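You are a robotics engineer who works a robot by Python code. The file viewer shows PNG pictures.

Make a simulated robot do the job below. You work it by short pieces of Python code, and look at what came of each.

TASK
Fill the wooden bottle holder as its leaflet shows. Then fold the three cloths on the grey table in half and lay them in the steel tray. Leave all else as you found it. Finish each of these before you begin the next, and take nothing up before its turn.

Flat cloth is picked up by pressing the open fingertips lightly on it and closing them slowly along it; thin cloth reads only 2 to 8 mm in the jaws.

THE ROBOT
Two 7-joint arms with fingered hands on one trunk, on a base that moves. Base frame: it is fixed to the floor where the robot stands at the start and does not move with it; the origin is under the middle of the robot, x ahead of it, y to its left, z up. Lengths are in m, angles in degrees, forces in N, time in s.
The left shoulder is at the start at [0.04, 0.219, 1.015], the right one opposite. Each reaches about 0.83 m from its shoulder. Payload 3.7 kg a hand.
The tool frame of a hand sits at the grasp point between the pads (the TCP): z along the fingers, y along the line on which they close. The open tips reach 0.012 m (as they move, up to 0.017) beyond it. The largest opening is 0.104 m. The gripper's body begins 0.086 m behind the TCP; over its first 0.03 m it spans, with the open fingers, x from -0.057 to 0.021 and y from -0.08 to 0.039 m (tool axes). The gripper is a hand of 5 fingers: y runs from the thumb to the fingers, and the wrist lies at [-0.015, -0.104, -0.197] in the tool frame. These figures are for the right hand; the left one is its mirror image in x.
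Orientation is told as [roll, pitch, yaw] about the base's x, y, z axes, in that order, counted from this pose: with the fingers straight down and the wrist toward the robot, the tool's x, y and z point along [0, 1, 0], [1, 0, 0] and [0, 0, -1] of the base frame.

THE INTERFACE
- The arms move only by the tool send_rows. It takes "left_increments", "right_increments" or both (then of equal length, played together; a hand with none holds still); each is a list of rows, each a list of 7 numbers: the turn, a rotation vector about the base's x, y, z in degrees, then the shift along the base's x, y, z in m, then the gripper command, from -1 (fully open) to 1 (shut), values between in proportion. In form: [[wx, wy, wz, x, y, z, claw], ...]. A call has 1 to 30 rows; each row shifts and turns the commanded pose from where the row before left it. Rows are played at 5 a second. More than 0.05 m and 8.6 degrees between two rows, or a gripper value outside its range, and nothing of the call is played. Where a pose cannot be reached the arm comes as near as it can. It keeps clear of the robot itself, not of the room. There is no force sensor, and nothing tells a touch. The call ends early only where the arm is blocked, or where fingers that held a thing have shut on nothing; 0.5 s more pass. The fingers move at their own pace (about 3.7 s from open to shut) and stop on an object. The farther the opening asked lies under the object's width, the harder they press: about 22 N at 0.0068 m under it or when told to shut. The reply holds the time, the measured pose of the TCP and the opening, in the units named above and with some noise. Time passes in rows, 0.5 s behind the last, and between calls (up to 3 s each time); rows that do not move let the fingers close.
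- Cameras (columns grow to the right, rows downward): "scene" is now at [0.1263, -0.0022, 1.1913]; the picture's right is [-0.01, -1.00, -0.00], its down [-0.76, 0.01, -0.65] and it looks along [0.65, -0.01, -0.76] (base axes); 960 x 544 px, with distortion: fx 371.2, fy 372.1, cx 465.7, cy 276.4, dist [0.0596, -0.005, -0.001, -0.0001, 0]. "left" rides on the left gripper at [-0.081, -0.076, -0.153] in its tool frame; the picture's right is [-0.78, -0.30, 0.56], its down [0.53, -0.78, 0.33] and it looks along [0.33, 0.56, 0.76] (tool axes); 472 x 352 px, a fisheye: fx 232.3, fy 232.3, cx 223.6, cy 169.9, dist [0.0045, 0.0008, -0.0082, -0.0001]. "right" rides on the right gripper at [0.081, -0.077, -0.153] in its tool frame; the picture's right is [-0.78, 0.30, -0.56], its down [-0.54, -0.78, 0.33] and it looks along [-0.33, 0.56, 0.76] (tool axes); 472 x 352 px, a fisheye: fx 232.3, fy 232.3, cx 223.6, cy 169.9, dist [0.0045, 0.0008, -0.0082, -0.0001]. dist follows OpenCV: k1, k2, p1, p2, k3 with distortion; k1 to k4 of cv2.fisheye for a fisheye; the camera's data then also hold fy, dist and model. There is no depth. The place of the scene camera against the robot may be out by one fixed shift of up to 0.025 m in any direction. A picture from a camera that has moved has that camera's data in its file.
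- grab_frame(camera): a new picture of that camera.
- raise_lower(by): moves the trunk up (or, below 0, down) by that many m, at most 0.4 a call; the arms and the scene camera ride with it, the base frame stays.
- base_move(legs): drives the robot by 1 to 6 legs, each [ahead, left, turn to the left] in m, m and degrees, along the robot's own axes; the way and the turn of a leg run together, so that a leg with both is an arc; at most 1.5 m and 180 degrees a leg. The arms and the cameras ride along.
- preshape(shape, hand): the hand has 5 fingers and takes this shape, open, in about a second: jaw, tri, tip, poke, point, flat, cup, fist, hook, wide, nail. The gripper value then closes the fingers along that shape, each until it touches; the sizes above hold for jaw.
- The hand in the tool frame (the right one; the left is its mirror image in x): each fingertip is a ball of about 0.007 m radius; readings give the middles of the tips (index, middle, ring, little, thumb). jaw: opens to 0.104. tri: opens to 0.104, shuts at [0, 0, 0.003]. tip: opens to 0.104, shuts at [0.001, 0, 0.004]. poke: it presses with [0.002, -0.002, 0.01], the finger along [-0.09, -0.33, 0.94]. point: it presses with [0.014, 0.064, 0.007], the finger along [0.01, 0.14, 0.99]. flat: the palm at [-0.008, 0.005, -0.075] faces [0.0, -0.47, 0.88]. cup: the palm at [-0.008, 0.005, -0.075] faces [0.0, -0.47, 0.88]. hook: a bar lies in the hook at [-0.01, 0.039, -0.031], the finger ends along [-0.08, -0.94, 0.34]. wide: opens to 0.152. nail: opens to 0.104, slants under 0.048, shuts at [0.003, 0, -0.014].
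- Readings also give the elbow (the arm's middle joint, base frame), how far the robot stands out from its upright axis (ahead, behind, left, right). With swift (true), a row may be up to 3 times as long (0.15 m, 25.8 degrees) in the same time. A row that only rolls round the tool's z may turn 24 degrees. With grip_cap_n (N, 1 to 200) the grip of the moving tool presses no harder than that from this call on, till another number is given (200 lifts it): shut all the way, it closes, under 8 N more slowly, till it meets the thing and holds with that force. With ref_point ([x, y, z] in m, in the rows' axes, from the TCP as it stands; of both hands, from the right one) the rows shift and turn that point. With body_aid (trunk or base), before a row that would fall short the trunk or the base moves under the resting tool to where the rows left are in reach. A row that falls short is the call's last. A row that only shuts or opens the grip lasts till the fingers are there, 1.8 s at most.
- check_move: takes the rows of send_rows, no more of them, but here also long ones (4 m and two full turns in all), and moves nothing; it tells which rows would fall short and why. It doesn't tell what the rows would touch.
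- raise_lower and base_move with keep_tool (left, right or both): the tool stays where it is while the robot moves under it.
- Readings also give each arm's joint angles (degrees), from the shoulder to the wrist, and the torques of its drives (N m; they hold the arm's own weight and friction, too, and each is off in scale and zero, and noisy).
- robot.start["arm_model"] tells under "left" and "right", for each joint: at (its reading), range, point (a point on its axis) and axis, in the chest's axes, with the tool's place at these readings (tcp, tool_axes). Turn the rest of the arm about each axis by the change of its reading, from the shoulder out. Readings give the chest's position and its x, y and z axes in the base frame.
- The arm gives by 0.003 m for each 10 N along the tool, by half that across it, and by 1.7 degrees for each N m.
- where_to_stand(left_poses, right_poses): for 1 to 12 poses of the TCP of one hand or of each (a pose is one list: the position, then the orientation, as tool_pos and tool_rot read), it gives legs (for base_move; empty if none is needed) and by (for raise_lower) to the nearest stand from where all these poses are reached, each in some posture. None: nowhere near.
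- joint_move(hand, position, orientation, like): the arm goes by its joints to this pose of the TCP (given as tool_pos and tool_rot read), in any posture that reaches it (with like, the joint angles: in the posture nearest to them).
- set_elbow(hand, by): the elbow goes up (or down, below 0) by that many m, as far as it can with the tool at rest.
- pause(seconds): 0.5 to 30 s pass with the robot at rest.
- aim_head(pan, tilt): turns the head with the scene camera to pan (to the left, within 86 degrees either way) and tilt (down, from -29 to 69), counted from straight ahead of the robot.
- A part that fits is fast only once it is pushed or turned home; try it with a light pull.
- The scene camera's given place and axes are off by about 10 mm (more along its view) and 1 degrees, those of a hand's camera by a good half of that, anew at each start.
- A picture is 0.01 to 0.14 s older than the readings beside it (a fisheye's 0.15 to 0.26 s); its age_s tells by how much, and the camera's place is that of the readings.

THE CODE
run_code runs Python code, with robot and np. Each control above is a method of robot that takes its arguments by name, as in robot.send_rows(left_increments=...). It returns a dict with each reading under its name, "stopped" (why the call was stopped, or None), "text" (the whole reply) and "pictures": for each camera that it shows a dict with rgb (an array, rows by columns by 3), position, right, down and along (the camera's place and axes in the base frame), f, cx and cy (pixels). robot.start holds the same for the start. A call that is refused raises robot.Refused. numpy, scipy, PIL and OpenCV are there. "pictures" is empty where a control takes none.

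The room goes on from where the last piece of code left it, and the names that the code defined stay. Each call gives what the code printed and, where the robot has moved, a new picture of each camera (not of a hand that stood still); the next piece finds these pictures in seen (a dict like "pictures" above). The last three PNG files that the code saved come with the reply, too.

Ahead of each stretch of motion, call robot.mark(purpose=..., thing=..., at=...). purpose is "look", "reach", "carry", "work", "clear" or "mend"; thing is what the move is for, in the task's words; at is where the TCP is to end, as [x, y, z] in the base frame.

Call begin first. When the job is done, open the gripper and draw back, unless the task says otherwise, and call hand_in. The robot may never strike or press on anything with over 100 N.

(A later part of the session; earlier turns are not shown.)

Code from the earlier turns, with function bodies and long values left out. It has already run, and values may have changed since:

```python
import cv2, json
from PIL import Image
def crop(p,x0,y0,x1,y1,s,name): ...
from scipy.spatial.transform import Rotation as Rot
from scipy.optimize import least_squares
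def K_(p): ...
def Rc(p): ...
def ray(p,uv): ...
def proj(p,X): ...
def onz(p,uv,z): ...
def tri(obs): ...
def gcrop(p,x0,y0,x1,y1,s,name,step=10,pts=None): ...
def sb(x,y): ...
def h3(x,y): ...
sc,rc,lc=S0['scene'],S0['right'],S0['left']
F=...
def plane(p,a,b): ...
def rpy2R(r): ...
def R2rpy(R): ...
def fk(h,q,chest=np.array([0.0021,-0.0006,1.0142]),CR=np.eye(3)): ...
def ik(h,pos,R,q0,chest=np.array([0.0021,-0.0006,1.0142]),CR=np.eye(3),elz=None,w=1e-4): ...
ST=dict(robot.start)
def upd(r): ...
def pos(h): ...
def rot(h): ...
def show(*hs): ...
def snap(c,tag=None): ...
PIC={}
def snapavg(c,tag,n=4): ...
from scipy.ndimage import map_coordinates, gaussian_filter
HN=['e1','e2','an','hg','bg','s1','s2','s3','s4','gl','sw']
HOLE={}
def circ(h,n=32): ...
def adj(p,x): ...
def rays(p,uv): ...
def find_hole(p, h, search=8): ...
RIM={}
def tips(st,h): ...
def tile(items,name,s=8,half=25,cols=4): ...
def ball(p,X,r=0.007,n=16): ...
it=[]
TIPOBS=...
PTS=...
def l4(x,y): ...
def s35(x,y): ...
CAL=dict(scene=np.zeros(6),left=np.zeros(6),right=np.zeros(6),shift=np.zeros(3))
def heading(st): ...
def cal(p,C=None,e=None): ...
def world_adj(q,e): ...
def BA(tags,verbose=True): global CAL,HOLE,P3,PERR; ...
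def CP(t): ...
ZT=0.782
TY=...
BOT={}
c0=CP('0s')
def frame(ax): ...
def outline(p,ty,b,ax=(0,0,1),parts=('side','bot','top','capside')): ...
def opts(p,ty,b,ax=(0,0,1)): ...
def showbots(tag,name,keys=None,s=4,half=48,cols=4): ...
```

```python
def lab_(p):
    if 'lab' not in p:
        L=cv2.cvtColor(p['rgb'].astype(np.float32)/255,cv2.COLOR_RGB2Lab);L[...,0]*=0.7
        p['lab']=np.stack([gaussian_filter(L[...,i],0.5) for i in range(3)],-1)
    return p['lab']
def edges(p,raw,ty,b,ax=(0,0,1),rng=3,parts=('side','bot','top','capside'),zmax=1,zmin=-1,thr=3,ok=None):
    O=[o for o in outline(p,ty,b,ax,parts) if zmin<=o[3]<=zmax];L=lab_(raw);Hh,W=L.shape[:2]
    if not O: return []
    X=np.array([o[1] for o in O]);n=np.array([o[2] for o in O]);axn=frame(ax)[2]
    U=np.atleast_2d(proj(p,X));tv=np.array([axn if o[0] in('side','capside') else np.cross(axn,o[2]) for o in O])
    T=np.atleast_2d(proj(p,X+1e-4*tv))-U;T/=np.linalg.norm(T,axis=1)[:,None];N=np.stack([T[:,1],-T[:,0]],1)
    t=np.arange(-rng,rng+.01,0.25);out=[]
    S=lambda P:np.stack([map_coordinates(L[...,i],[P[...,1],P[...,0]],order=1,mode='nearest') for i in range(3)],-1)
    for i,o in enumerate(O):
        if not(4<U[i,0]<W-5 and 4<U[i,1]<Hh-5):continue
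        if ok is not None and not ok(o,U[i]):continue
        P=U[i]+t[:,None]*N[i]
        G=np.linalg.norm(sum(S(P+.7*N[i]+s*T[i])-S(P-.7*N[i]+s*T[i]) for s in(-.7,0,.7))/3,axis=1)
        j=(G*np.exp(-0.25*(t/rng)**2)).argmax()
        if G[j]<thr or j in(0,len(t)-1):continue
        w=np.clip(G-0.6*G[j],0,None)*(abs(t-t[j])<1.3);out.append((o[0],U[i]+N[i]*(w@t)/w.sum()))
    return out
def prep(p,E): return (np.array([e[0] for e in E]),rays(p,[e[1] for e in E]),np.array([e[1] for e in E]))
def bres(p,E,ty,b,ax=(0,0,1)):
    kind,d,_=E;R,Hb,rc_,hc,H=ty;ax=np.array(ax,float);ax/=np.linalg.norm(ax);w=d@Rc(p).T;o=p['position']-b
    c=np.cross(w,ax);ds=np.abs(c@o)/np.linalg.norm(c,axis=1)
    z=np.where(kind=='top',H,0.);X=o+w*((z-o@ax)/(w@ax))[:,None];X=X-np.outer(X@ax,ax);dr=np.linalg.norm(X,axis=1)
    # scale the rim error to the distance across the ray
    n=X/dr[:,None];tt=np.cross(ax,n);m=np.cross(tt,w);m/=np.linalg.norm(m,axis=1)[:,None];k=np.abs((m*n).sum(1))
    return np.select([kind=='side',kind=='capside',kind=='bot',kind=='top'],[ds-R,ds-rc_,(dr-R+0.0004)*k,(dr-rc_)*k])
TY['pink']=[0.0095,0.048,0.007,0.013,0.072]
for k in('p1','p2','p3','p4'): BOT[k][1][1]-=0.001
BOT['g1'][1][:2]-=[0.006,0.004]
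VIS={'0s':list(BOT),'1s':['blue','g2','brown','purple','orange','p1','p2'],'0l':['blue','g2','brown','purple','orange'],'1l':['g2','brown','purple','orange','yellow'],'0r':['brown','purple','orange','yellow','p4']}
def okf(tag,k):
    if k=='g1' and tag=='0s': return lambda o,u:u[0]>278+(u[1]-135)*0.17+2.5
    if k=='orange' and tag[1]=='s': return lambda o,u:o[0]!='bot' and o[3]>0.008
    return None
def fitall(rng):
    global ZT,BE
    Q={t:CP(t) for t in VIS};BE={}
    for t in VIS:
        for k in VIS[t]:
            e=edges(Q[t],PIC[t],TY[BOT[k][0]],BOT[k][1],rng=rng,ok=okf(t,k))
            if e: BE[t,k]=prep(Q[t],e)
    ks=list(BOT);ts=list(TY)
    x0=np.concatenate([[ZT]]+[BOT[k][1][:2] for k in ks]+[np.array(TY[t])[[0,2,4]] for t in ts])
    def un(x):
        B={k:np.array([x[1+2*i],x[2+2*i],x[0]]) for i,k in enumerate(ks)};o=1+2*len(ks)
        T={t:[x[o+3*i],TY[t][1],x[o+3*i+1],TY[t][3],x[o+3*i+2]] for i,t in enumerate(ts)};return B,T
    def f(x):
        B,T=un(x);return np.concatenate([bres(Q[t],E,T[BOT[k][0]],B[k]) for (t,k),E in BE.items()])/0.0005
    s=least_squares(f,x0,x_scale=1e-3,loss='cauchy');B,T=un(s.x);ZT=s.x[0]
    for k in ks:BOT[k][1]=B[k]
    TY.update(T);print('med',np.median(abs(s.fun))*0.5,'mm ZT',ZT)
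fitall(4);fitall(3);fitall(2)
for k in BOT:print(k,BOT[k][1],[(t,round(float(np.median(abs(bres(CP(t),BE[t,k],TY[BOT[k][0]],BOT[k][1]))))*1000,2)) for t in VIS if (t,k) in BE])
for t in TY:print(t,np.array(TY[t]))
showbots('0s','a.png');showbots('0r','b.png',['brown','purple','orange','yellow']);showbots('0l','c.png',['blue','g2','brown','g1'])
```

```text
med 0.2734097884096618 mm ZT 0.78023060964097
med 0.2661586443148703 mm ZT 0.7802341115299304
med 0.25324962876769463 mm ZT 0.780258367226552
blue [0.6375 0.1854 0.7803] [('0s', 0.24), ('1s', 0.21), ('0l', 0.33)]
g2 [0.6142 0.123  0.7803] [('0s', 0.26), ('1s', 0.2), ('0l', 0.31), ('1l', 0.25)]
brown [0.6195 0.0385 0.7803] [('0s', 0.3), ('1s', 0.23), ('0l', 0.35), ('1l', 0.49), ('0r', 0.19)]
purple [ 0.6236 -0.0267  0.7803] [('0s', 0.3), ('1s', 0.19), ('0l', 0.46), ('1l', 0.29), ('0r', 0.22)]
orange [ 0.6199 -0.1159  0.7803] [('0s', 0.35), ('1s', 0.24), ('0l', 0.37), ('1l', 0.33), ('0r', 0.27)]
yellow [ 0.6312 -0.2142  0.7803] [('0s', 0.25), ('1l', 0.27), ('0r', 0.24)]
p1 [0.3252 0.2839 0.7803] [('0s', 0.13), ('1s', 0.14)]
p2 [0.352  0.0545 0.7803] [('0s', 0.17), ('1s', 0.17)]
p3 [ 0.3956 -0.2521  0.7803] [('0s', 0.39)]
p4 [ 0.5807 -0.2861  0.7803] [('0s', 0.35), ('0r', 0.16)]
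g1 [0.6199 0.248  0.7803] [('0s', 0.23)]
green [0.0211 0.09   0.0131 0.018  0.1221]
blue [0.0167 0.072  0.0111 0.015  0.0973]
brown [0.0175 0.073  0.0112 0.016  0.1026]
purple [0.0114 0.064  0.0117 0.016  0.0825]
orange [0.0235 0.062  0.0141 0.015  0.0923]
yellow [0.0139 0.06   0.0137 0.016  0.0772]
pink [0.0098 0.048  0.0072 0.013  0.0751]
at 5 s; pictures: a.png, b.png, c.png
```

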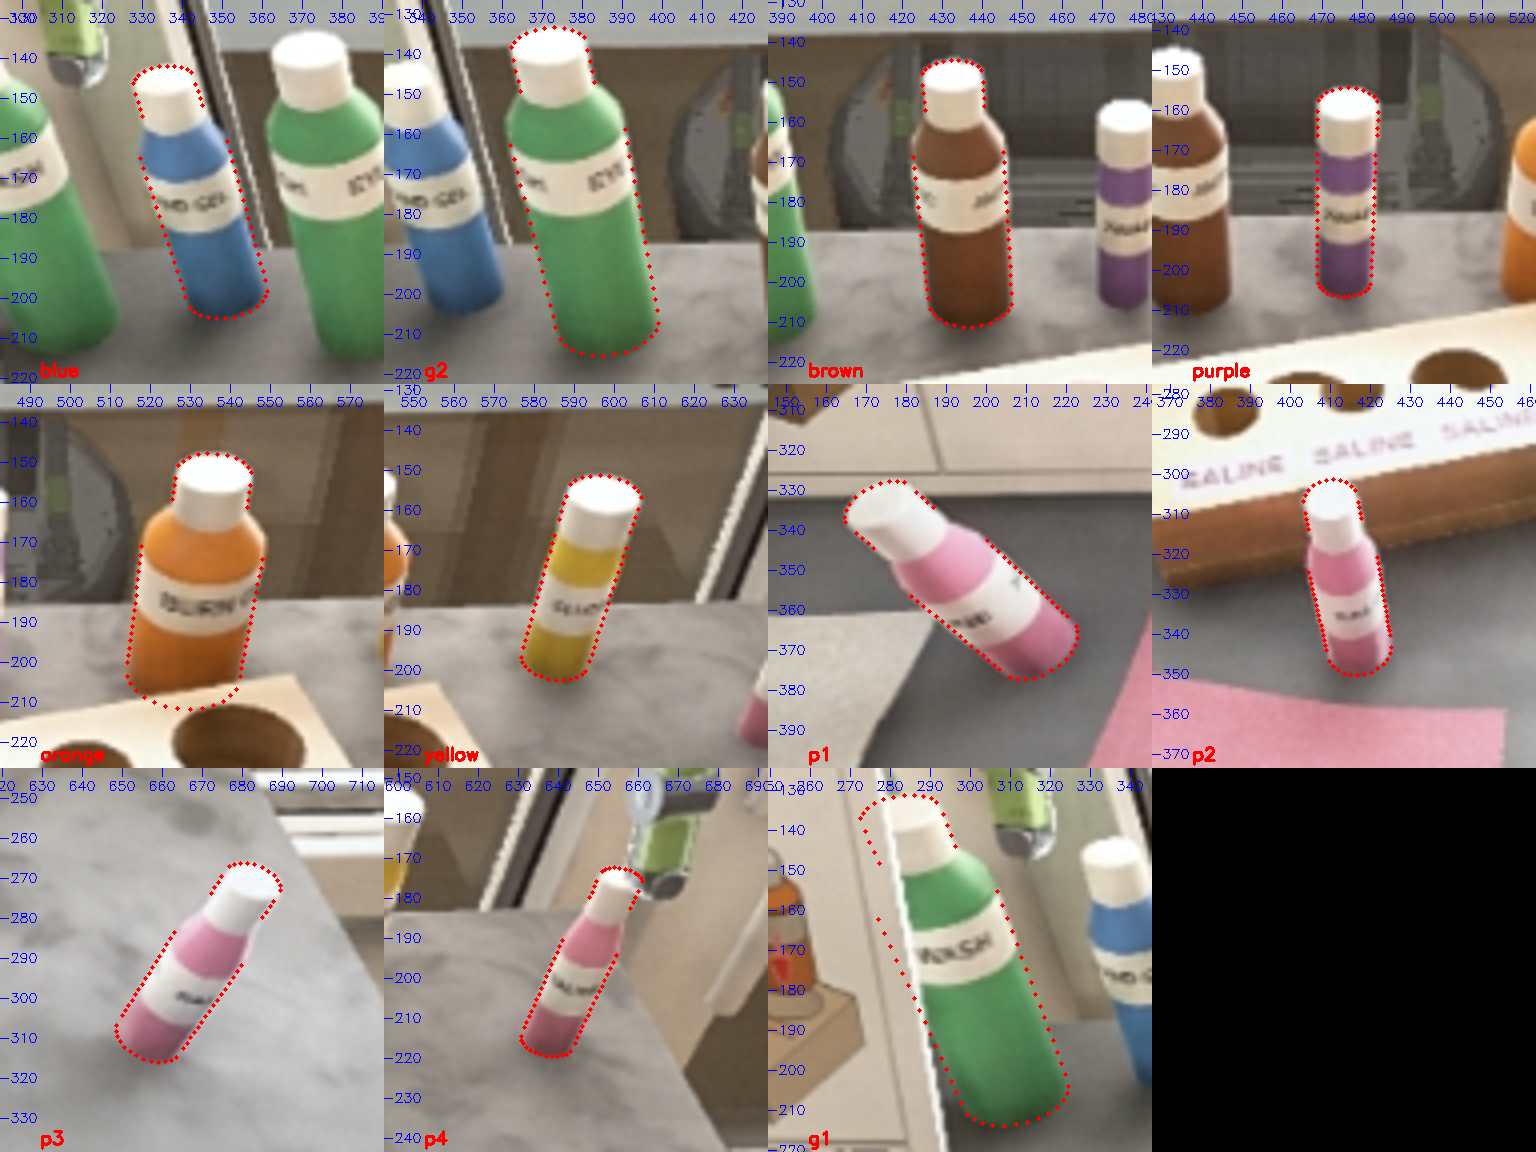

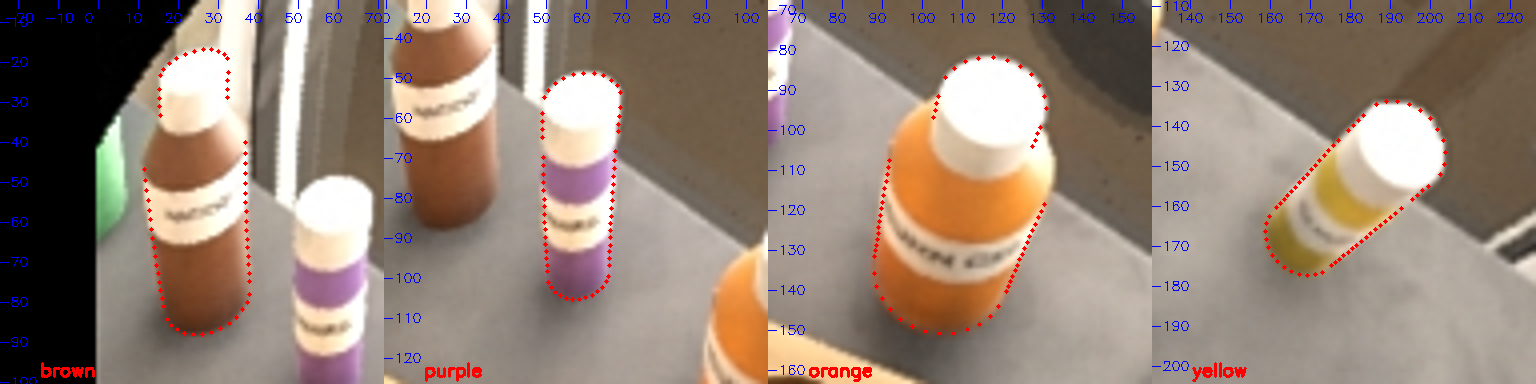

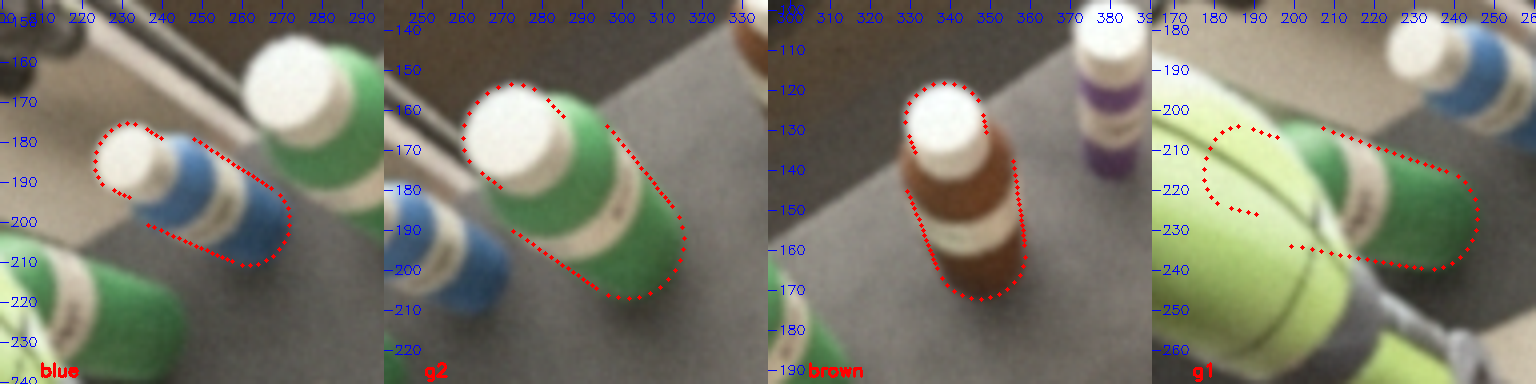

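```python
c0,l0,s1,l1,r0=CP('0s'),CP('0l'),CP('1s'),CP('1l'),CP('0r')
def vline(obs):
    A=[];b=[]
    for p,uv in obs:
        o,d=ray(p,uv);n=np.array([-d[1],d[0]]);n/=np.linalg.norm(n);A.append(n);b.append(n@o[:2])
    return np.linalg.lstsq(np.array(A),np.array(b),rcond=None)[0]
print('glass edge',vline([(c0,(359,183)),(l0,h3(500,322)),(s1,(625,200))]))
print('wall edge',vline([(c0,(247,44)),(l0,h3(300,335)),(s1,(603,80))]))
print('leaflet top corner',tri([(c0,(264,49)),(s1,(617,142)),(l1,(134,283))]))
print('leaflet foot',onz(c0,(311,330),ZT),onz(s1,(521,376),ZT),onz(s1,(327,257),ZT))
print('table far edge',onz(c0,(400,187),ZT),onz(c0,(648,183.5),ZT),onz(c0,(862,543),ZT))
ch=np.array([0.002,-0.0006,1.0144+0.12]);q=np.array(ST['left_joint angles'])
for nm,P,yaw in [('g2',[0.614,0.123,0.895],45),('e2',[0.491,0.048,0.95],45),('g1',[0.62,0.248,0.895],92),('e1',[0.4785,0.1035,0.95],60),('hg',[0.516,-0.063,0.88],0)]:
    for ez in (1.15,1.25):
        q_,e,a,J=ik('left',np.array(P),rpy2R([0,0,yaw]),q,ch,elz=ez);print(nm,ez,q_.round(0),round(e,4),J[3],J[5])
```

```text
glass edge [0.7726 0.2118]
wall edge [0.8431 0.3364]
leaflet top corner (array([0.5234, 0.1834, 1.0418]), [0.0003, 0.0012, 0.0013])
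leaflet foot [0.3747 0.1881 0.7803] [0.3771 0.1877 0.7803] [0.3836 0.6081 0.7803]
table far edge [0.6701 0.1057 0.7803] [ 0.6656 -0.3311  0.7803] [ 0.1577 -0.3303  0.7803]
g2 1.15 [  94.   15. -105.   72.   61.  -87.  105.] 0.0 [0.3503 0.2849 1.1502] [0.5294 0.0598 1.0922]
g2 1.25 [ 114.    1. -145.   72.   96.  -61.  111.] 0.0 [0.3361 0.2144 1.2498] [0.5294 0.0598 1.0923]
e2 1.15 [  93.   13.  -91.   97.   62. -111.  123.] 0.0 [0.3526 0.2733 1.1502] [ 0.4064 -0.0152  1.1473]
e2 1.25 [ 113.    9. -115.   97.   82.  -91.  130.] 0.0 [0.3344 0.2501 1.2501] [ 0.4064 -0.0152  1.1473]
g1 1.15 [  94.   13. -113.   47.   77.  -98.  124.] 0.0 [0.3524 0.2741 1.1502] [0.6085 0.143  1.0923]
g1 1.25 [ 105.    5. -146.   48.  109.  -84.  124.] 0.0006 [0.3505 0.2371 1.1993] [0.6073 0.1433 1.0927]
e1 1.15 [  96.   19.  -95.  100.   70. -114.  136.] 0.0002 [0.3441 0.3054 1.1653] [0.4132 0.0208 1.1472]
e1 1.25 [ 113.   15. -116.  100.   86.  -96.  140.] 0.0 [0.3292 0.2823 1.2501] [0.4131 0.0206 1.1473]
hg 1.15 [  94.    6. -105.   90.   56.  -74.   93.] 0.0 [0.357  0.2311 1.1501] [ 0.4115 -0.0479  1.0772]
hg 1.25 [ 114.   -5. -130.   90.   74.  -52.  105.] 0.0 [0.3329 0.176  1.2499] [ 0.4115 -0.0479  1.0772]
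at 5 s; pictures: none, as the robot has not moved
```

```python
from scipy.spatial.transform import Slerp
GR={'left':-1.,'right':-1.}
def gv(w): return float(np.clip(1-2*w/0.104,-1,1))
def mkrows(h,wps,v=0.035,wv=7.5,acc=0.015,rnd=0.02,vend=None):
    # wps: list of (pos, rpy or matrix or None, opening or None); a smooth path through them
    P=[pos(h)];Q=[rot(h)];G=[GR[h]]
    for w in wps:
        P.append(np.array(w[0],float));r=w[1] if len(w)>1 else None
        Q.append(Q[-1] if r is None else (rpy2R(r) if np.ndim(r)==1 else np.array(r)))
        G.append(G[-1] if len(w)<3 or w[2] is None else gv(w[2]))
    P=np.array(P);Q=Rot.from_matrix(np.array(Q))
    L=[max(np.linalg.norm(P[i+1]-P[i]),np.degrees((Q[i+1]*Q[i].inv()).magnitude())*v/wv,1e-5) for i in range(len(P)-1)]
    s=np.r_[0,np.cumsum(L)];T=s[-1];n=1
    while True:
        st=np.array([min(v,acc*(i+1),(vend or acc)*(n-i)) for i in range(n)])
        if st.sum()>=T:break
        n+=1
    u=np.minimum(np.r_[0,np.cumsum(st*T/st.sum())],T)
    def at(x):
        r=min(rnd,x,T-x);xs=x+np.linspace(-r,r,9)
        return np.array([np.interp(xs,s,P[:,k]).mean() for k in range(3)])
    X=np.array([at(x) for x in u]);RR=Slerp(s,Q)(u);rows=[]
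    for i in range(n):
        rows.append([*np.degrees((RR[i+1]*RR[i].inv()).as_rotvec()),*(X[i+1]-X[i]),float(np.interp(min(u[i+1]+0.02,T),s,G))])
    return [[float(x) for x in r] for r in rows]
def send(h,rows,**kw):
    r=None
    for i in range(0,len(rows),30):
        r=upd(robot.send_rows(**{h+'_increments':rows[i:i+30]},**kw));GR[h]=rows[i:i+30][-1][6]
        if r.get('stopped'):break
    return r
def go(h,wps,cap=None,**kw):
    rows=mkrows(h,wps,**kw);r=send(h,rows,**({'grip_cap_n':cap} if cap else {}))
    e=pos(h)-np.array(wps[-1][0])
    if np.linalg.norm(e)>0.004: print('OFF',e,r['text'][:400])
    return r
def chk(h,wps,**kw): print(robot.check_move(**{h+'_increments':mkrows(h,wps,**kw)[:30]})['text'])
robot.mark(purpose='reach',thing='green eye wash bottle',at=[0.614,0.123,0.895])
upd(robot.aim_head(pan=3,tilt=48))
upd(robot.raise_lower(by=0.11,keep_tool='left'));show()
upd(robot.preshape(shape='tri',hand='left'));print(ST['left_fingertips'])
```

```text
left pos [0.5635, 0.1064, 0.9996] rot [0.3, 0.1, 0.3] w 0.1037 q [124.0, 26.7, -123.2, 97.1, 81.7, -56.6, 73.8] el [0.2869, 0.3468, 1.278]
right pos [0.5502, -0.2416, 1.0288] rot [0.3, 0.4, 0.1] w 0.1037 q [78.6, 47.8, -54.3, 101.1, -119.9, 92.1, -137.2] el [0.263, -0.443, 1.092]
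t 9.1 base [0.0011, 0.0007, -0.6] chest [0.0027, -0.0009, 1.124]
[[-0.0074, 0.0578, 0.0031], [0.0096, 0.0588, 0.0044], [0.0258, -0.007, -0.0522], [0.0372, -0.0086, -0.0566], [-0.0003, -0.0597, 0.0018]]
at 10 s; pictures: scene, right
```

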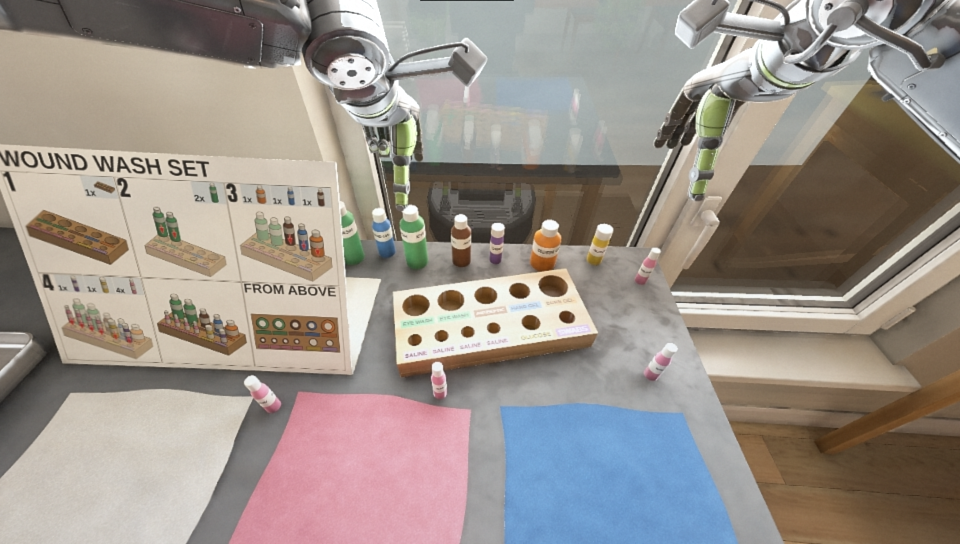

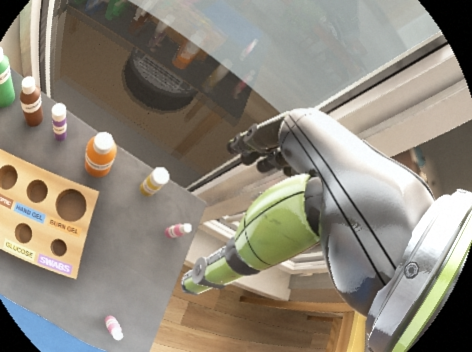

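```python
def addrim(tag,keys=None,search=5):
    RIM[tag]={};p=cal(PIC[tag])
    for k in keys or HN:
        r=find_hole(p,HOLE[k],search)
        if r is not None: RIM[tag][k]=r[0]
    return list(RIM[tag])
snapavg('scene','2s');snapavg('right','2r')
print(addrim('2s'),addrim('2r'))
go('left',[([0.612,0.122,0.95],[0,0,40],0.056),([0.6142,0.123,0.925],[0,0,45],0.052)]);show('left');print(ST['left_fingertips'])
snapavg('scene','3s');snapavg('left','3l');print(addrim('3s'),addrim('3l'))
it=[]
for tag,h in [('2s','left'),('2s','right'),('3s','left'),('3l','left')]:
    p=cal(PIC[tag]);T=tips(p['st'],h)
    for i in (4,0):
        it.append((p,proj(p,T[i]),np.vstack([ball(p,T[j]) for j in ((4,) if i==4 else (0,1))]),tag+h+str(i)));print(tag,h,i,proj(p,T[i]),proj(p,T[1]))
tile(it,'a.png')
```

```text
['e1', 'e2', 'an', 'hg', 'bg', 's1', 's2', 's3', 's4', 'gl', 'sw'] ['hg', 'bg', 'gl', 'sw']
left pos [0.6142, 0.1226, 0.9249] rot [-0.2, -0.1, 45.3] w 0.051 q [107.7, 12.6, -120.2, 74.1, 77.5, -79.4, 107.9] el [0.3421, 0.271, 1.2111]
t 12.2 base [0.0011, 0.0007, -0.6] chest [0.0029, -0.0012, 1.1243]
[[-0.0089, 0.0328, 0.0042], [0.0091, 0.0334, 0.0049], [0.0255, -0.0075, -0.0554], [0.036, -0.008, -0.0625], [-0.0002, -0.0333, 0.0023]]
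['e1', 'e2', 'an', 'hg', 'bg', 's1', 's2', 's3', 's4', 'gl', 'sw'] ['e1']
2s left 4 [401.6655 202.7726] [407.4057 155.4421]
2s left 0 [418.578  155.3065] [407.4057 155.4421]
2s right 4 [695.3516 195.1555] [671.2077 144.5145]
2s right 0 [659.1151 143.9718] [671.2077 144.5145]
3s left 4 [420.9696 209.2017] [391.919  194.4575]
3s left 0 [400.8516 189.9188] [391.919  194.4575]
3l left 4 [239.8681 246.1709] [209.2433 182.2345]
3l left 0 [224.512  172.1408] [209.2433 182.2345]
at 12 s; pictures: scene, left, a.png
```

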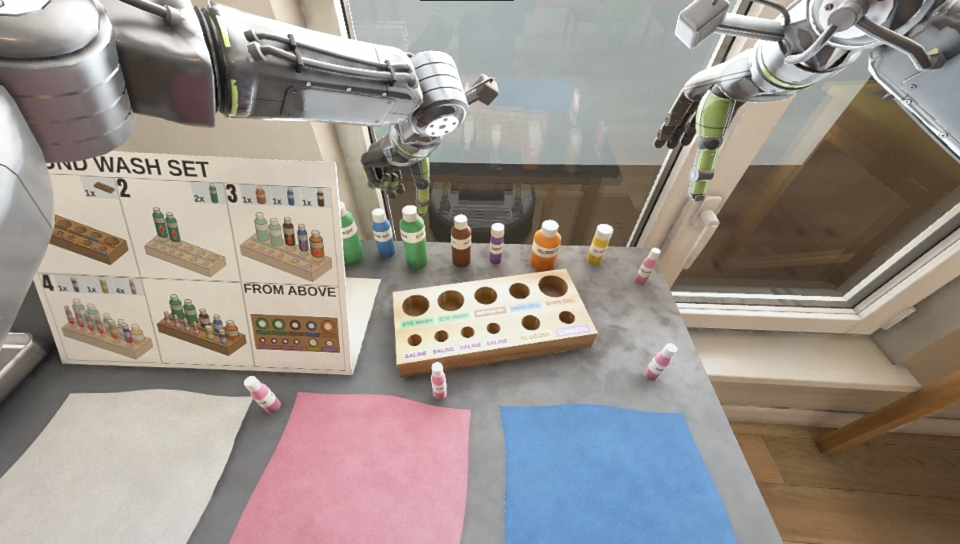

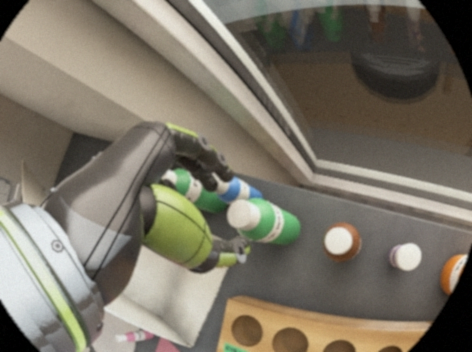

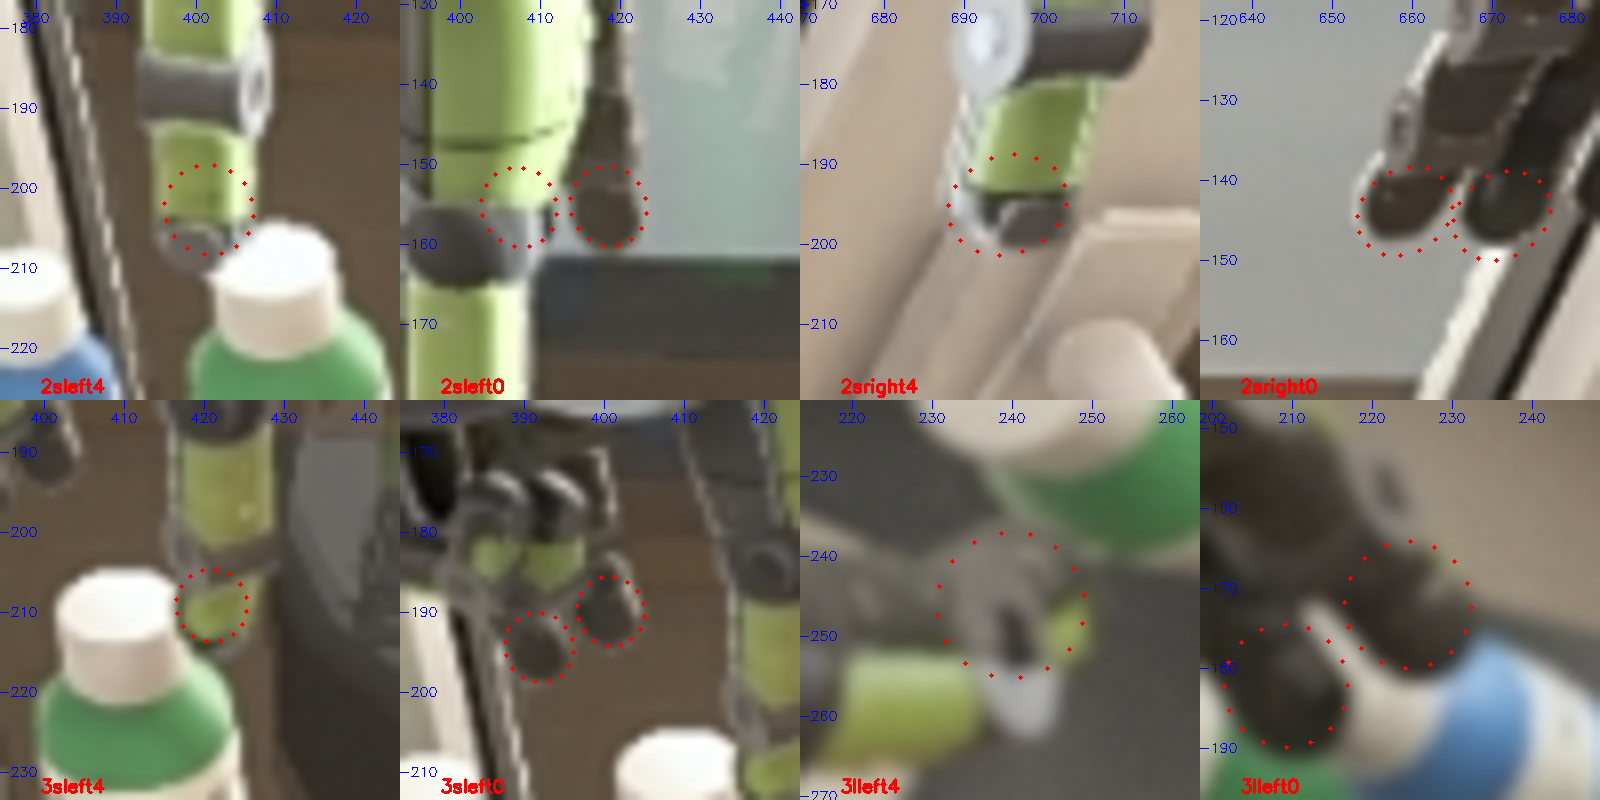

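```python
TIPOBS+=[('2s','left',4,(401.2,204.3)),('2s','left',0,(418,155.5)),('2s','right',4,(695.6,194.3)),('2s','right',0,(658.5,142.5)),('2s','right',1,(671,143)),
('3s','left',4,(421.2,210.3)),('3s','left',0,(400.3,189.8)),('3s','left',1,(391.2,194.5)),('3l','left',0,(224.3,173.8)),('3l','left',1,(209,183))]
VIS.update({'2s':list(BOT),'2r':['brown','purple','orange','yellow','p4','p3'],'3l':['g2','brown','purple'],'3s':['blue','g2','brown','purple','orange','yellow','p1','p2','p3','p4']});VIS['2s'].remove('g1')
RIM['3l']={}
def BA2(tags):
    global CAL,HOLE,PERR,P3,ZT,BE,TEH
    names=['cFL','cFR','cNR','cNL'];cams=['scene','left','right'];ks=list(BOT);ts=list(TY)
    Q={t:CP(t) for t in tags};BE={}
    for t in tags:
        for k in VIS.get(t,[]):
            e=edges(Q[t],PIC[t],TY[BOT[k][0]],BOT[k][1],rng=2.5,ok=okf(t,k))
            if e: BE[t,k]=prep(Q[t],e)
    blocks=[('C'+c,CAL[c]) for c in cams]+[('shift',CAL['shift']),('z',[HOLE['e1'][2],ZT])]+[('H'+k,HOLE[k][[0,1,3]]) for k in HN]+[('E'+t,PERR.get(t,np.zeros(6))) for t in tags]+[('P'+k,P3[k][:2]) for k in names]+[('Tleft',np.zeros(3)),('Tright',np.zeros(3))]+[('B'+k,BOT[k][1][:2]) for k in ks]+[('Y'+t,np.array(TY[t])[[0,2,4]]) for t in ts]
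    sl={};o=0
    for n,v in blocks: sl[n]=slice(o,o+len(v));o+=len(v)
    x0=np.concatenate([v for n,v in blocks]);D={t:{k:rays(PIC[t],RIM[t][k]) for k in RIM.get(t,{})} for t in tags}
    def un(x):
        g=lambda n:x[sl[n]];C={c:g('C'+c) for c in cams};C['shift']=g('shift');z,zt=g('z')
        return C,{k:np.array([g('H'+k)[0],g('H'+k)[1],z,g('H'+k)[2]]) for k in HN},{t:g('E'+t) for t in tags},{k:np.r_[g('P'+k),z] for k in names},{h:g('T'+h) for h in cams[1:]},{k:np.r_[g('B'+k),zt] for k in ks},{t:[g('Y'+t)[0],TY[t][1],g('Y'+t)[1],TY[t][3],g('Y'+t)[2]] for t in ts}
    def f(x,parts=False):
        C,Hh,E,P,TE,B,T=un(x);Q={t:cal(PIC[t],C,E[t]) for t in tags};r1=[];r2=[];r3=[];r4=[];r5=[]
        for t in tags:
            for k,d in D[t].items():
                w=d@Rc(Q[t]).T;o=Q[t]['position'];X=o+w*((Hh[k][2]-o[2])/w[:,2])[:,None]
                e=np.hypot(X[:,0]-Hh[k][0],X[:,1]-Hh[k][1])-Hh[k][3];r1.append((e-0.8*e.mean())/0.0006)
            if PIC[t]['cam']=='scene': r4+=[E[t][:3]/0.0007,E[t][3:]/np.radians(0.12)]
            else: r4+=[(E[t][:3]-TE[PIC[t]['cam']])/0.0012,E[t][3:]/np.radians(0.25)]
        for t,h,i,uv in TIPOBS:
            if t not in tags: continue
            X=tips(PIC[t]['st'],h)[i]
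            r2.append((proj(Q[t],X+TE[h])-uv)/1.0 if PIC[t]['cam']=='scene' else (proj(cal(PIC[t],C),X)-uv)/1.2)
        for k in names:
            for t,uv in PTS[k]: r3.append((proj(Q[t],P[k])-uv)/0.7)
        for (t,k),Ed in BE.items():
            e=bres(Q[t],Ed,T[BOT[k][0]],B[k])/0.0005;r5.append(0.4*np.sign(e)*np.sqrt(np.log1p(e*e)))
        r4+=[C['scene'][:3]/[0.007,0.007,0.012],C['scene'][3:]/np.radians(0.8),C['shift']/0.012,TE['left']/0.002,TE['right']/0.002]
        for c in cams[1:]: r4+=[C[c][:3]/[0.004,0.004,0.007],C[c][3:]/np.radians(0.5)]
        R=[np.concatenate(r) for r in (r1,r2,r3,r4,r5)]
        return R if parts else np.concatenate(R)
    s=least_squares(f,x0,x_scale=1e-3,loss='soft_l1',f_scale=2,max_nfev=12)
    CAL,HOLE,PE,P,TEH,B,T=un(s.x);PERR.update(PE);P3.update(P);TY.update(T)
    for k in ks:BOT[k][1]=B[k]
    ZT=B[ks[0]][2]
    print('rms',[round(float(np.sqrt((r**2).mean())),2) for r in f(s.x,True)]);print(f(s.x,True)[1].round(1))
    for c in cams: print(c,CAL[c][:3],np.degrees(CAL[c][3:]))
    print('shift',CAL['shift'],TEH)
    for t in tags: print(t,PERR[t][:3],np.degrees(PERR[t][3:]))
    for k in HN: print(k,HOLE[k])
    for k in ks: print(k,BOT[k][1])
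    for t in TY:print(t,np.array(TY[t]))
import time;t0=time.time()
TAGS=['0s','0l','0r','1s','1l','2s','2r','3s','3l'];BA2(TAGS);print(time.time()-t0)
p=CP('3l');gcrop(p,180,150,472,352,4,'a.png',20,np.vstack([opts(p,TY[BOT[k][0]],BOT[k][1]) for k in ('g2','brown','purple','blue')]+[proj(p,circ(HOLE[k])) for k in ('e1','e2')]))
```

```text
rms [0.25, 0.74, 0.43, 0.55, 0.3]
[-1.8 -0.2 -1.5  1.1 -1.6  0.3 -0.5  0.3  1.1  0.8 -0.3  0.7  1.3 -0.7
 -0.2 -0.1  0.   0.1  0.3  1.4 -0.3  0.4  0.1 -0.9 -0.1  1.3 -0.4  0.2
  0.7 -0.9  0.7  0.4 -0.  -1.   0.5 -0.4  0.1 -0.3 -0.1 -0.5  0.6  0.7
  0.8  0.5  0.2 -0.9  0.2 -0.2]
scene [-0.0022  0.0078 -0.0056] [0.3626 0.1307 0.4394]
left [-0.0023  0.0017  0.0017] [-0.6177  0.1706 -0.3695]
right [0.002  0.0068 0.015 ] [-0.0519  0.2304  0.0851]
shift [-0.0009 -0.0016 -0.014 ] {'left': array([ 0.0005, -0.0008, -0.0017]), 'right': array([-0.0005,  0.0009,  0.0022])}
0s [0.0001 0.0001 0.0005] [ 0.0105  0.0045 -0.004 ]
0l [ 0.0001 -0.0017 -0.0011] [-0.1291 -0.0933 -0.3674]
0r [-0.0006  0.0007  0.0028] [ 0.0034 -0.0693 -0.0137]
1s [ 0.     -0.0001  0.0001] [-0.0123 -0.0386  0.0043]
1l [ 0.0007 -0.0003 -0.0019] [-0.033  -0.0019  0.2333]
2s [-0.0001 -0.     -0.0002] [ 0.0158  0.0072 -0.0079]
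2r [-0.0007  0.0008  0.0024] [-0.0773 -0.0576  0.0126]
3s [ 0.      0.     -0.0003] [ 0.0097  0.0041 -0.0063]
3l [ 0.0008  0.0004 -0.0016] [0.0708 0.148  0.1637]
e1 [0.4795 0.103  0.8189 0.0214]
e2 [0.4917 0.0477 0.8189 0.0214]
an [ 0.5042 -0.0085  0.8189  0.0184]
hg [ 0.5165 -0.0638  0.8189  0.0169]
bg [ 0.529  -0.12    0.8189  0.0239]
s1 [0.4149 0.0957 0.8189 0.01  ]
s2 [0.4235 0.0569 0.8189 0.01  ]
s3 [0.4321 0.0182 0.8189 0.01  ]
s4 [ 0.4407 -0.0207  0.8189  0.01  ]
gl [ 0.4534 -0.0779  0.8189  0.014 ]
sw [ 0.4659 -0.134   0.8189  0.0121]
blue [0.6382 0.1845 0.7804]
g2 [0.6152 0.1224 0.7804]
brown [0.6202 0.0378 0.7804]
purple [ 0.6243 -0.0273  0.7804]
orange [ 0.6206 -0.1164  0.7804]
yellow [ 0.6319 -0.2149  0.7804]
p1 [0.3263 0.2831 0.7804]
p2 [0.353  0.0542 0.7804]
p3 [ 0.3958 -0.2523  0.7804]
p4 [ 0.5813 -0.2866  0.7804]
g1 [0.6209 0.2471 0.7804]
green [0.0211 0.09   0.0131 0.018  0.1219]
blue [0.0166 0.072  0.0114 0.015  0.097 ]
brown [0.0174 0.073  0.0112 0.016  0.1024]
purple [0.0114 0.064  0.0116 0.016  0.0824]
orange [0.0235 0.062  0.0141 0.015  0.0922]
yellow [0.014  0.06   0.0137 0.016  0.0769]
pink [0.0098 0.048  0.0072 0.013  0.075 ]
24.567761421203613
at 12 s; pictures: a.png
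```

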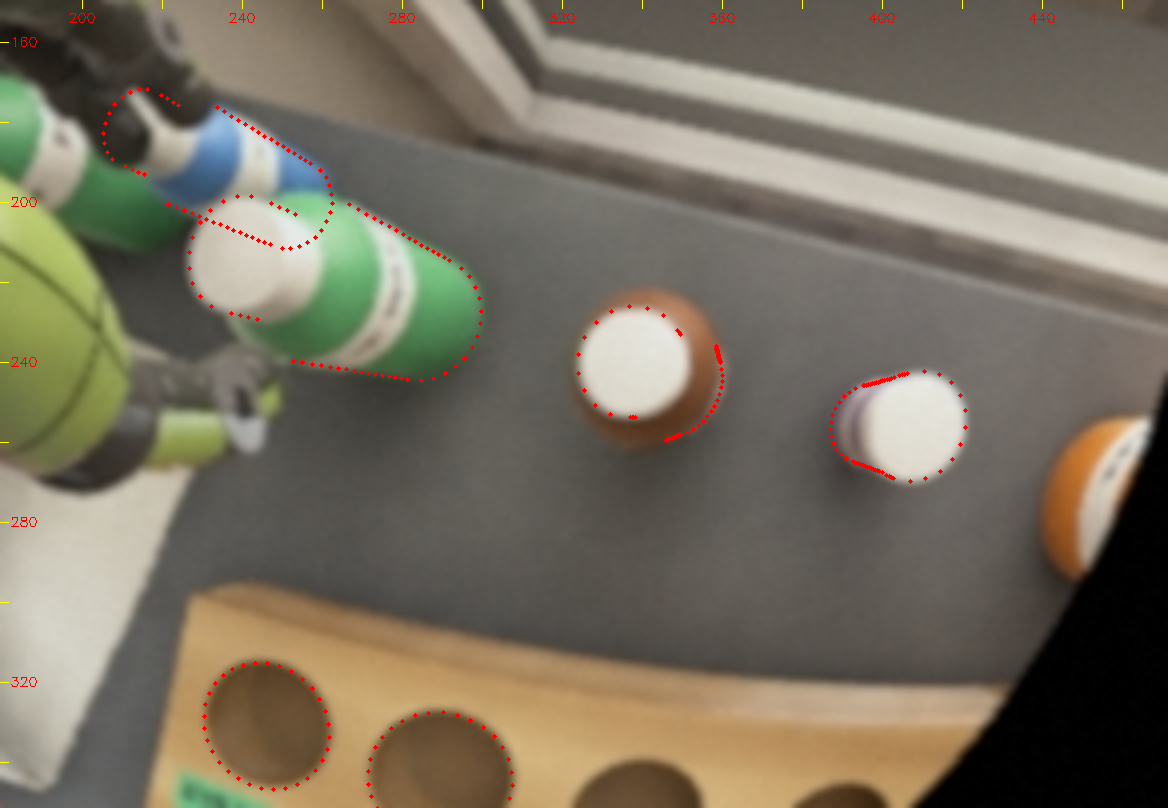

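```python
def close(h,cap=12):
    r=send(h,[[0,0,0,0,0,0,1]],grip_cap_n=cap);print('grip',ST[h+'_grip_width'],np.array(ST[h+'_fingertips'])[[0,1,4]]);return r
go('left',[([0.6137,0.1213,0.897],[0,0,45],0.050)],acc=0.008);show('left')
close('left',12);show('left')
snapavg('scene','4s',2);snapavg('left','4l',2)
p=cal(PIC['4l'],None,PERR['3l']);s=CP('4s');b=BOT['g2'][1]
tile([(p,proj(p,b+[0,0,.09]),opts(p,TY['green'],b),'l'),(s,proj(s,b+[0,0,.07]),opts(s,TY['green'],b),'s')],'a.png',6,60,2)
```

```text
left pos [0.6136, 0.1211, 0.8973] rot [-0.1, -0.1, 44.7] w 0.05 q [103.1, 13.1, -117.7, 73.9, 72.7, -79.7, 108.8] el [0.3469, 0.274, 1.186]
t 13.3 base [0.0011, 0.0007, -0.6] chest [0.003, -0.0012, 1.1241]
grip 0.0189 [[-0.0099  0.0152  0.0036]
 [ 0.009   0.0163  0.004 ]
 [ 0.0005 -0.0182  0.0027]]
left pos [0.6137, 0.1211, 0.897] rot [0.0, -0.2, 44.7] w 0.0189 q [103.1, 13.1, -117.8, 73.9, 72.7, -79.8, 108.9] el [0.3469, 0.274, 1.186]
t 15.2 base [0.0011, 0.0007, -0.6] chest [0.0031, -0.0012, 1.124]
at 15 s; pictures: scene, left, a.png
```

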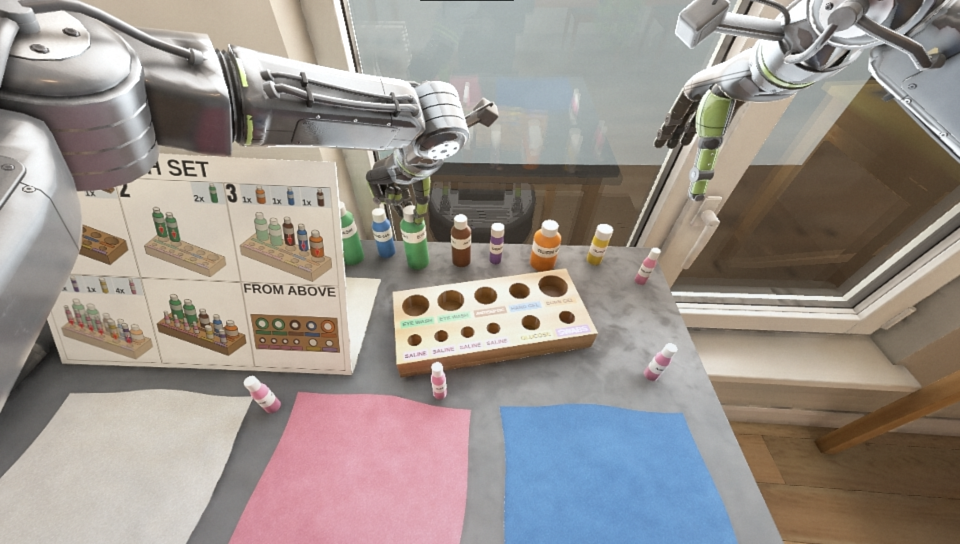

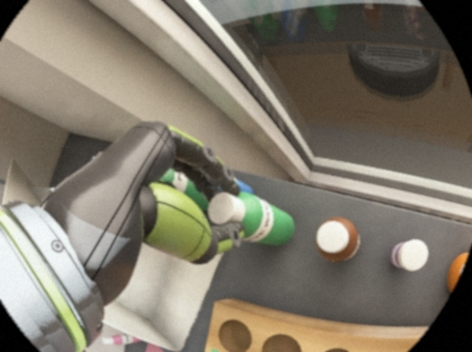

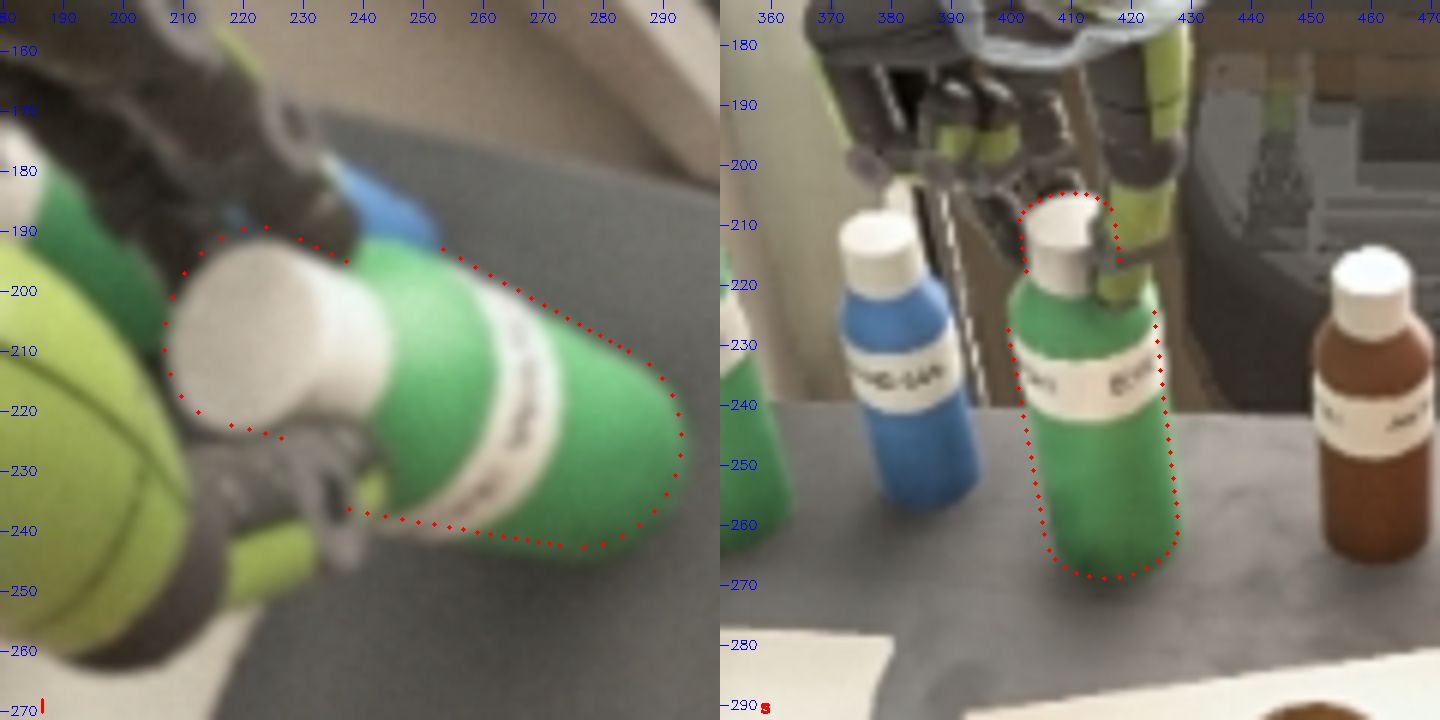

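```python
def locate(tag,keys,search=4,prior=None):
    # refine this picture's pose on the rims of the free holes
    raw=PIC[tag];c=raw['cam'];e0=np.zeros(6) if c=='scene' else np.r_[TEH[c],0,0,0]
    if prior is not None:e0=prior
    p=cal(raw,None,e0);RIM[tag]={}
    for k in keys:
        r=find_hole(p,HOLE[k],search)
        if r is not None:RIM[tag][k]=r[0]
    D={k:rays(raw,v) for k,v in RIM[tag].items()};sg=np.r_[[0.0007]*3,[np.radians(.12)]*3] if c=='scene' else np.r_[[0.0015]*3,[np.radians(.25)]*3]
    def res(e):
        q=cal(raw,None,e);o=q['position'];out={}
        for k,d in D.items():
            w=d@Rc(q).T;X=o+w*((HOLE[k][2]-o[2])/w[:,2])[:,None];r=np.hypot(X[:,0]-HOLE[k][0],X[:,1]-HOLE[k][1])-HOLE[k][3];out[k]=r-np.median(r)*0.8
        return out
    s=least_squares(lambda e:np.concatenate([(e-e0)/sg]+[r/0.0005 for r in res(e).values()]),e0,x_scale=1e-3,loss='soft_l1')
    PERR[tag]=s.x;print(tag,'err',s.x[:3]*1000,np.degrees(s.x[3:]).round(2),{k:round(float(r.std())*1000,2) for k,r in res(s.x).items()})
    return CP(tag)
def fitheld(tags,ty,h,b0,top0=None,rngs=(5,3,2),zmax=None,name='a.png',holes=(),sz=0.002):
    # b: middle of the foot, tilt: of the axis
    T=TY[ty];Q={t:CP(t) for t in tags};x=np.r_[b0,0,0.] if top0 is None else np.r_[b0,(np.array(top0)-b0)[:2]/T[4]]
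    for rg in rngs:
        E={}
        for t in tags:
            hand=PIC[t]['cam']!='scene';tp=proj(Q[t],tips(PIC[t]['st'],h)[4])
            ok=(lambda o,u:np.linalg.norm(u-tp)>(17 if hand else 8))
            e=edges(Q[t],PIC[t],T,x[:3],np.r_[x[3:],1],rng=rg,parts=('side','bot','top') if hand else('side','bot'),ok=ok,zmax=1)
            if e:E[t]=prep(Q[t],e)
        f=lambda x:np.concatenate([bres(Q[t],E[t],T,x[:3],np.r_[x[3:],1])/0.0005 for t in E]+[[(x[2]-b0[2])/sz*2],x[3:]/0.05])
        s=least_squares(f,x,x_scale=1e-3,loss='cauchy');x=s.x
    ax=np.r_[x[3:],1];print('foot',x[:3],'tilt deg',np.degrees(x[3:]).round(2),'med mm',{t:round(float(np.median(abs(bres(Q[t],E[t],T,x[:3],ax))))*1000,2) for t in E},'top-tcp',(x[:3]+ax*T[4]-pos(h))*1000)
    it=[]
    for t in tags:
        it.append((Q[t],proj(Q[t],x[:3]+ax*T[4]*(0.3 if PIC[t]['cam']=='scene' else 0.6)),np.vstack([opts(Q[t],T,x[:3],ax)[::2]]+[proj(Q[t],circ(HOLE[k],20)) for k in holes]),t))
    tile(it,name,6,55,len(it))
    return x
GRASP=dict(tcp=pos('left'),b=BOT['g2'][1].copy())
robot.mark(purpose='carry',thing='green eye wash bottle',at=[0.490,0.0465,0.905])
off=GRASP['tcp']-GRASP['b'];tgt=np.r_[HOLE['e2'][:2],0.828]+off
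go('left',[(pos('left')+[0,0,0.055],),(tgt+[0.015,0.009,0.01],),(tgt,)]);show('left')
snapavg('scene','5s',3);snapavg('left','5l',3)
locate('5s',['e1','an','hg','bg','s1','s2','s3','s4','gl','sw']);locate('5l',['an','hg','bg','s3','s4','gl','sw'])
x=fitheld(['5s','5l'],'green','left',pos('left')-off,holes=['e2']);print('to hole',(HOLE['e2'][:3]-x[:3])*1000)
```

```text
left pos [0.4899, 0.0458, 0.945] rot [0.0, 0.0, 44.7] w 0.0186 q [111.9, 10.0, -111.8, 97.7, 80.4, -93.3, 129.2] el [0.336, 0.2561, 1.2349]
t 17.2 base [0.0011, 0.0007, -0.6] chest [0.003, -0.0017, 1.1232]
5s err [-0.5516 -0.2771 -0.6054] [ 0.03 -0.05  0.  ] {'e1': 0.18, 'an': 0.14, 'hg': 0.2, 'bg': 0.18, 's1': 0.15, 's2': 0.18, 's3': 0.17, 's4': 0.2, 'gl': 0.12, 'sw': 0.19}
5l err [ 1.0953  1.205  -1.5356] [ 0.51 -0.16  0.32] {'an': 0.17, 'hg': 0.16, 'bg': 0.14, 's3': 0.13, 's4': 0.13, 'gl': 0.27, 'sw': 0.1}
foot [0.4913 0.0451 0.8281] tilt deg [-0.28  0.94] med mm {'5s': 0.46, '5l': 0.3} top-tcp [0.7977 1.2428 4.9504]
to hole [ 0.4444  2.6423 -9.1472]
at 17 s; pictures: scene, left, a.png
```

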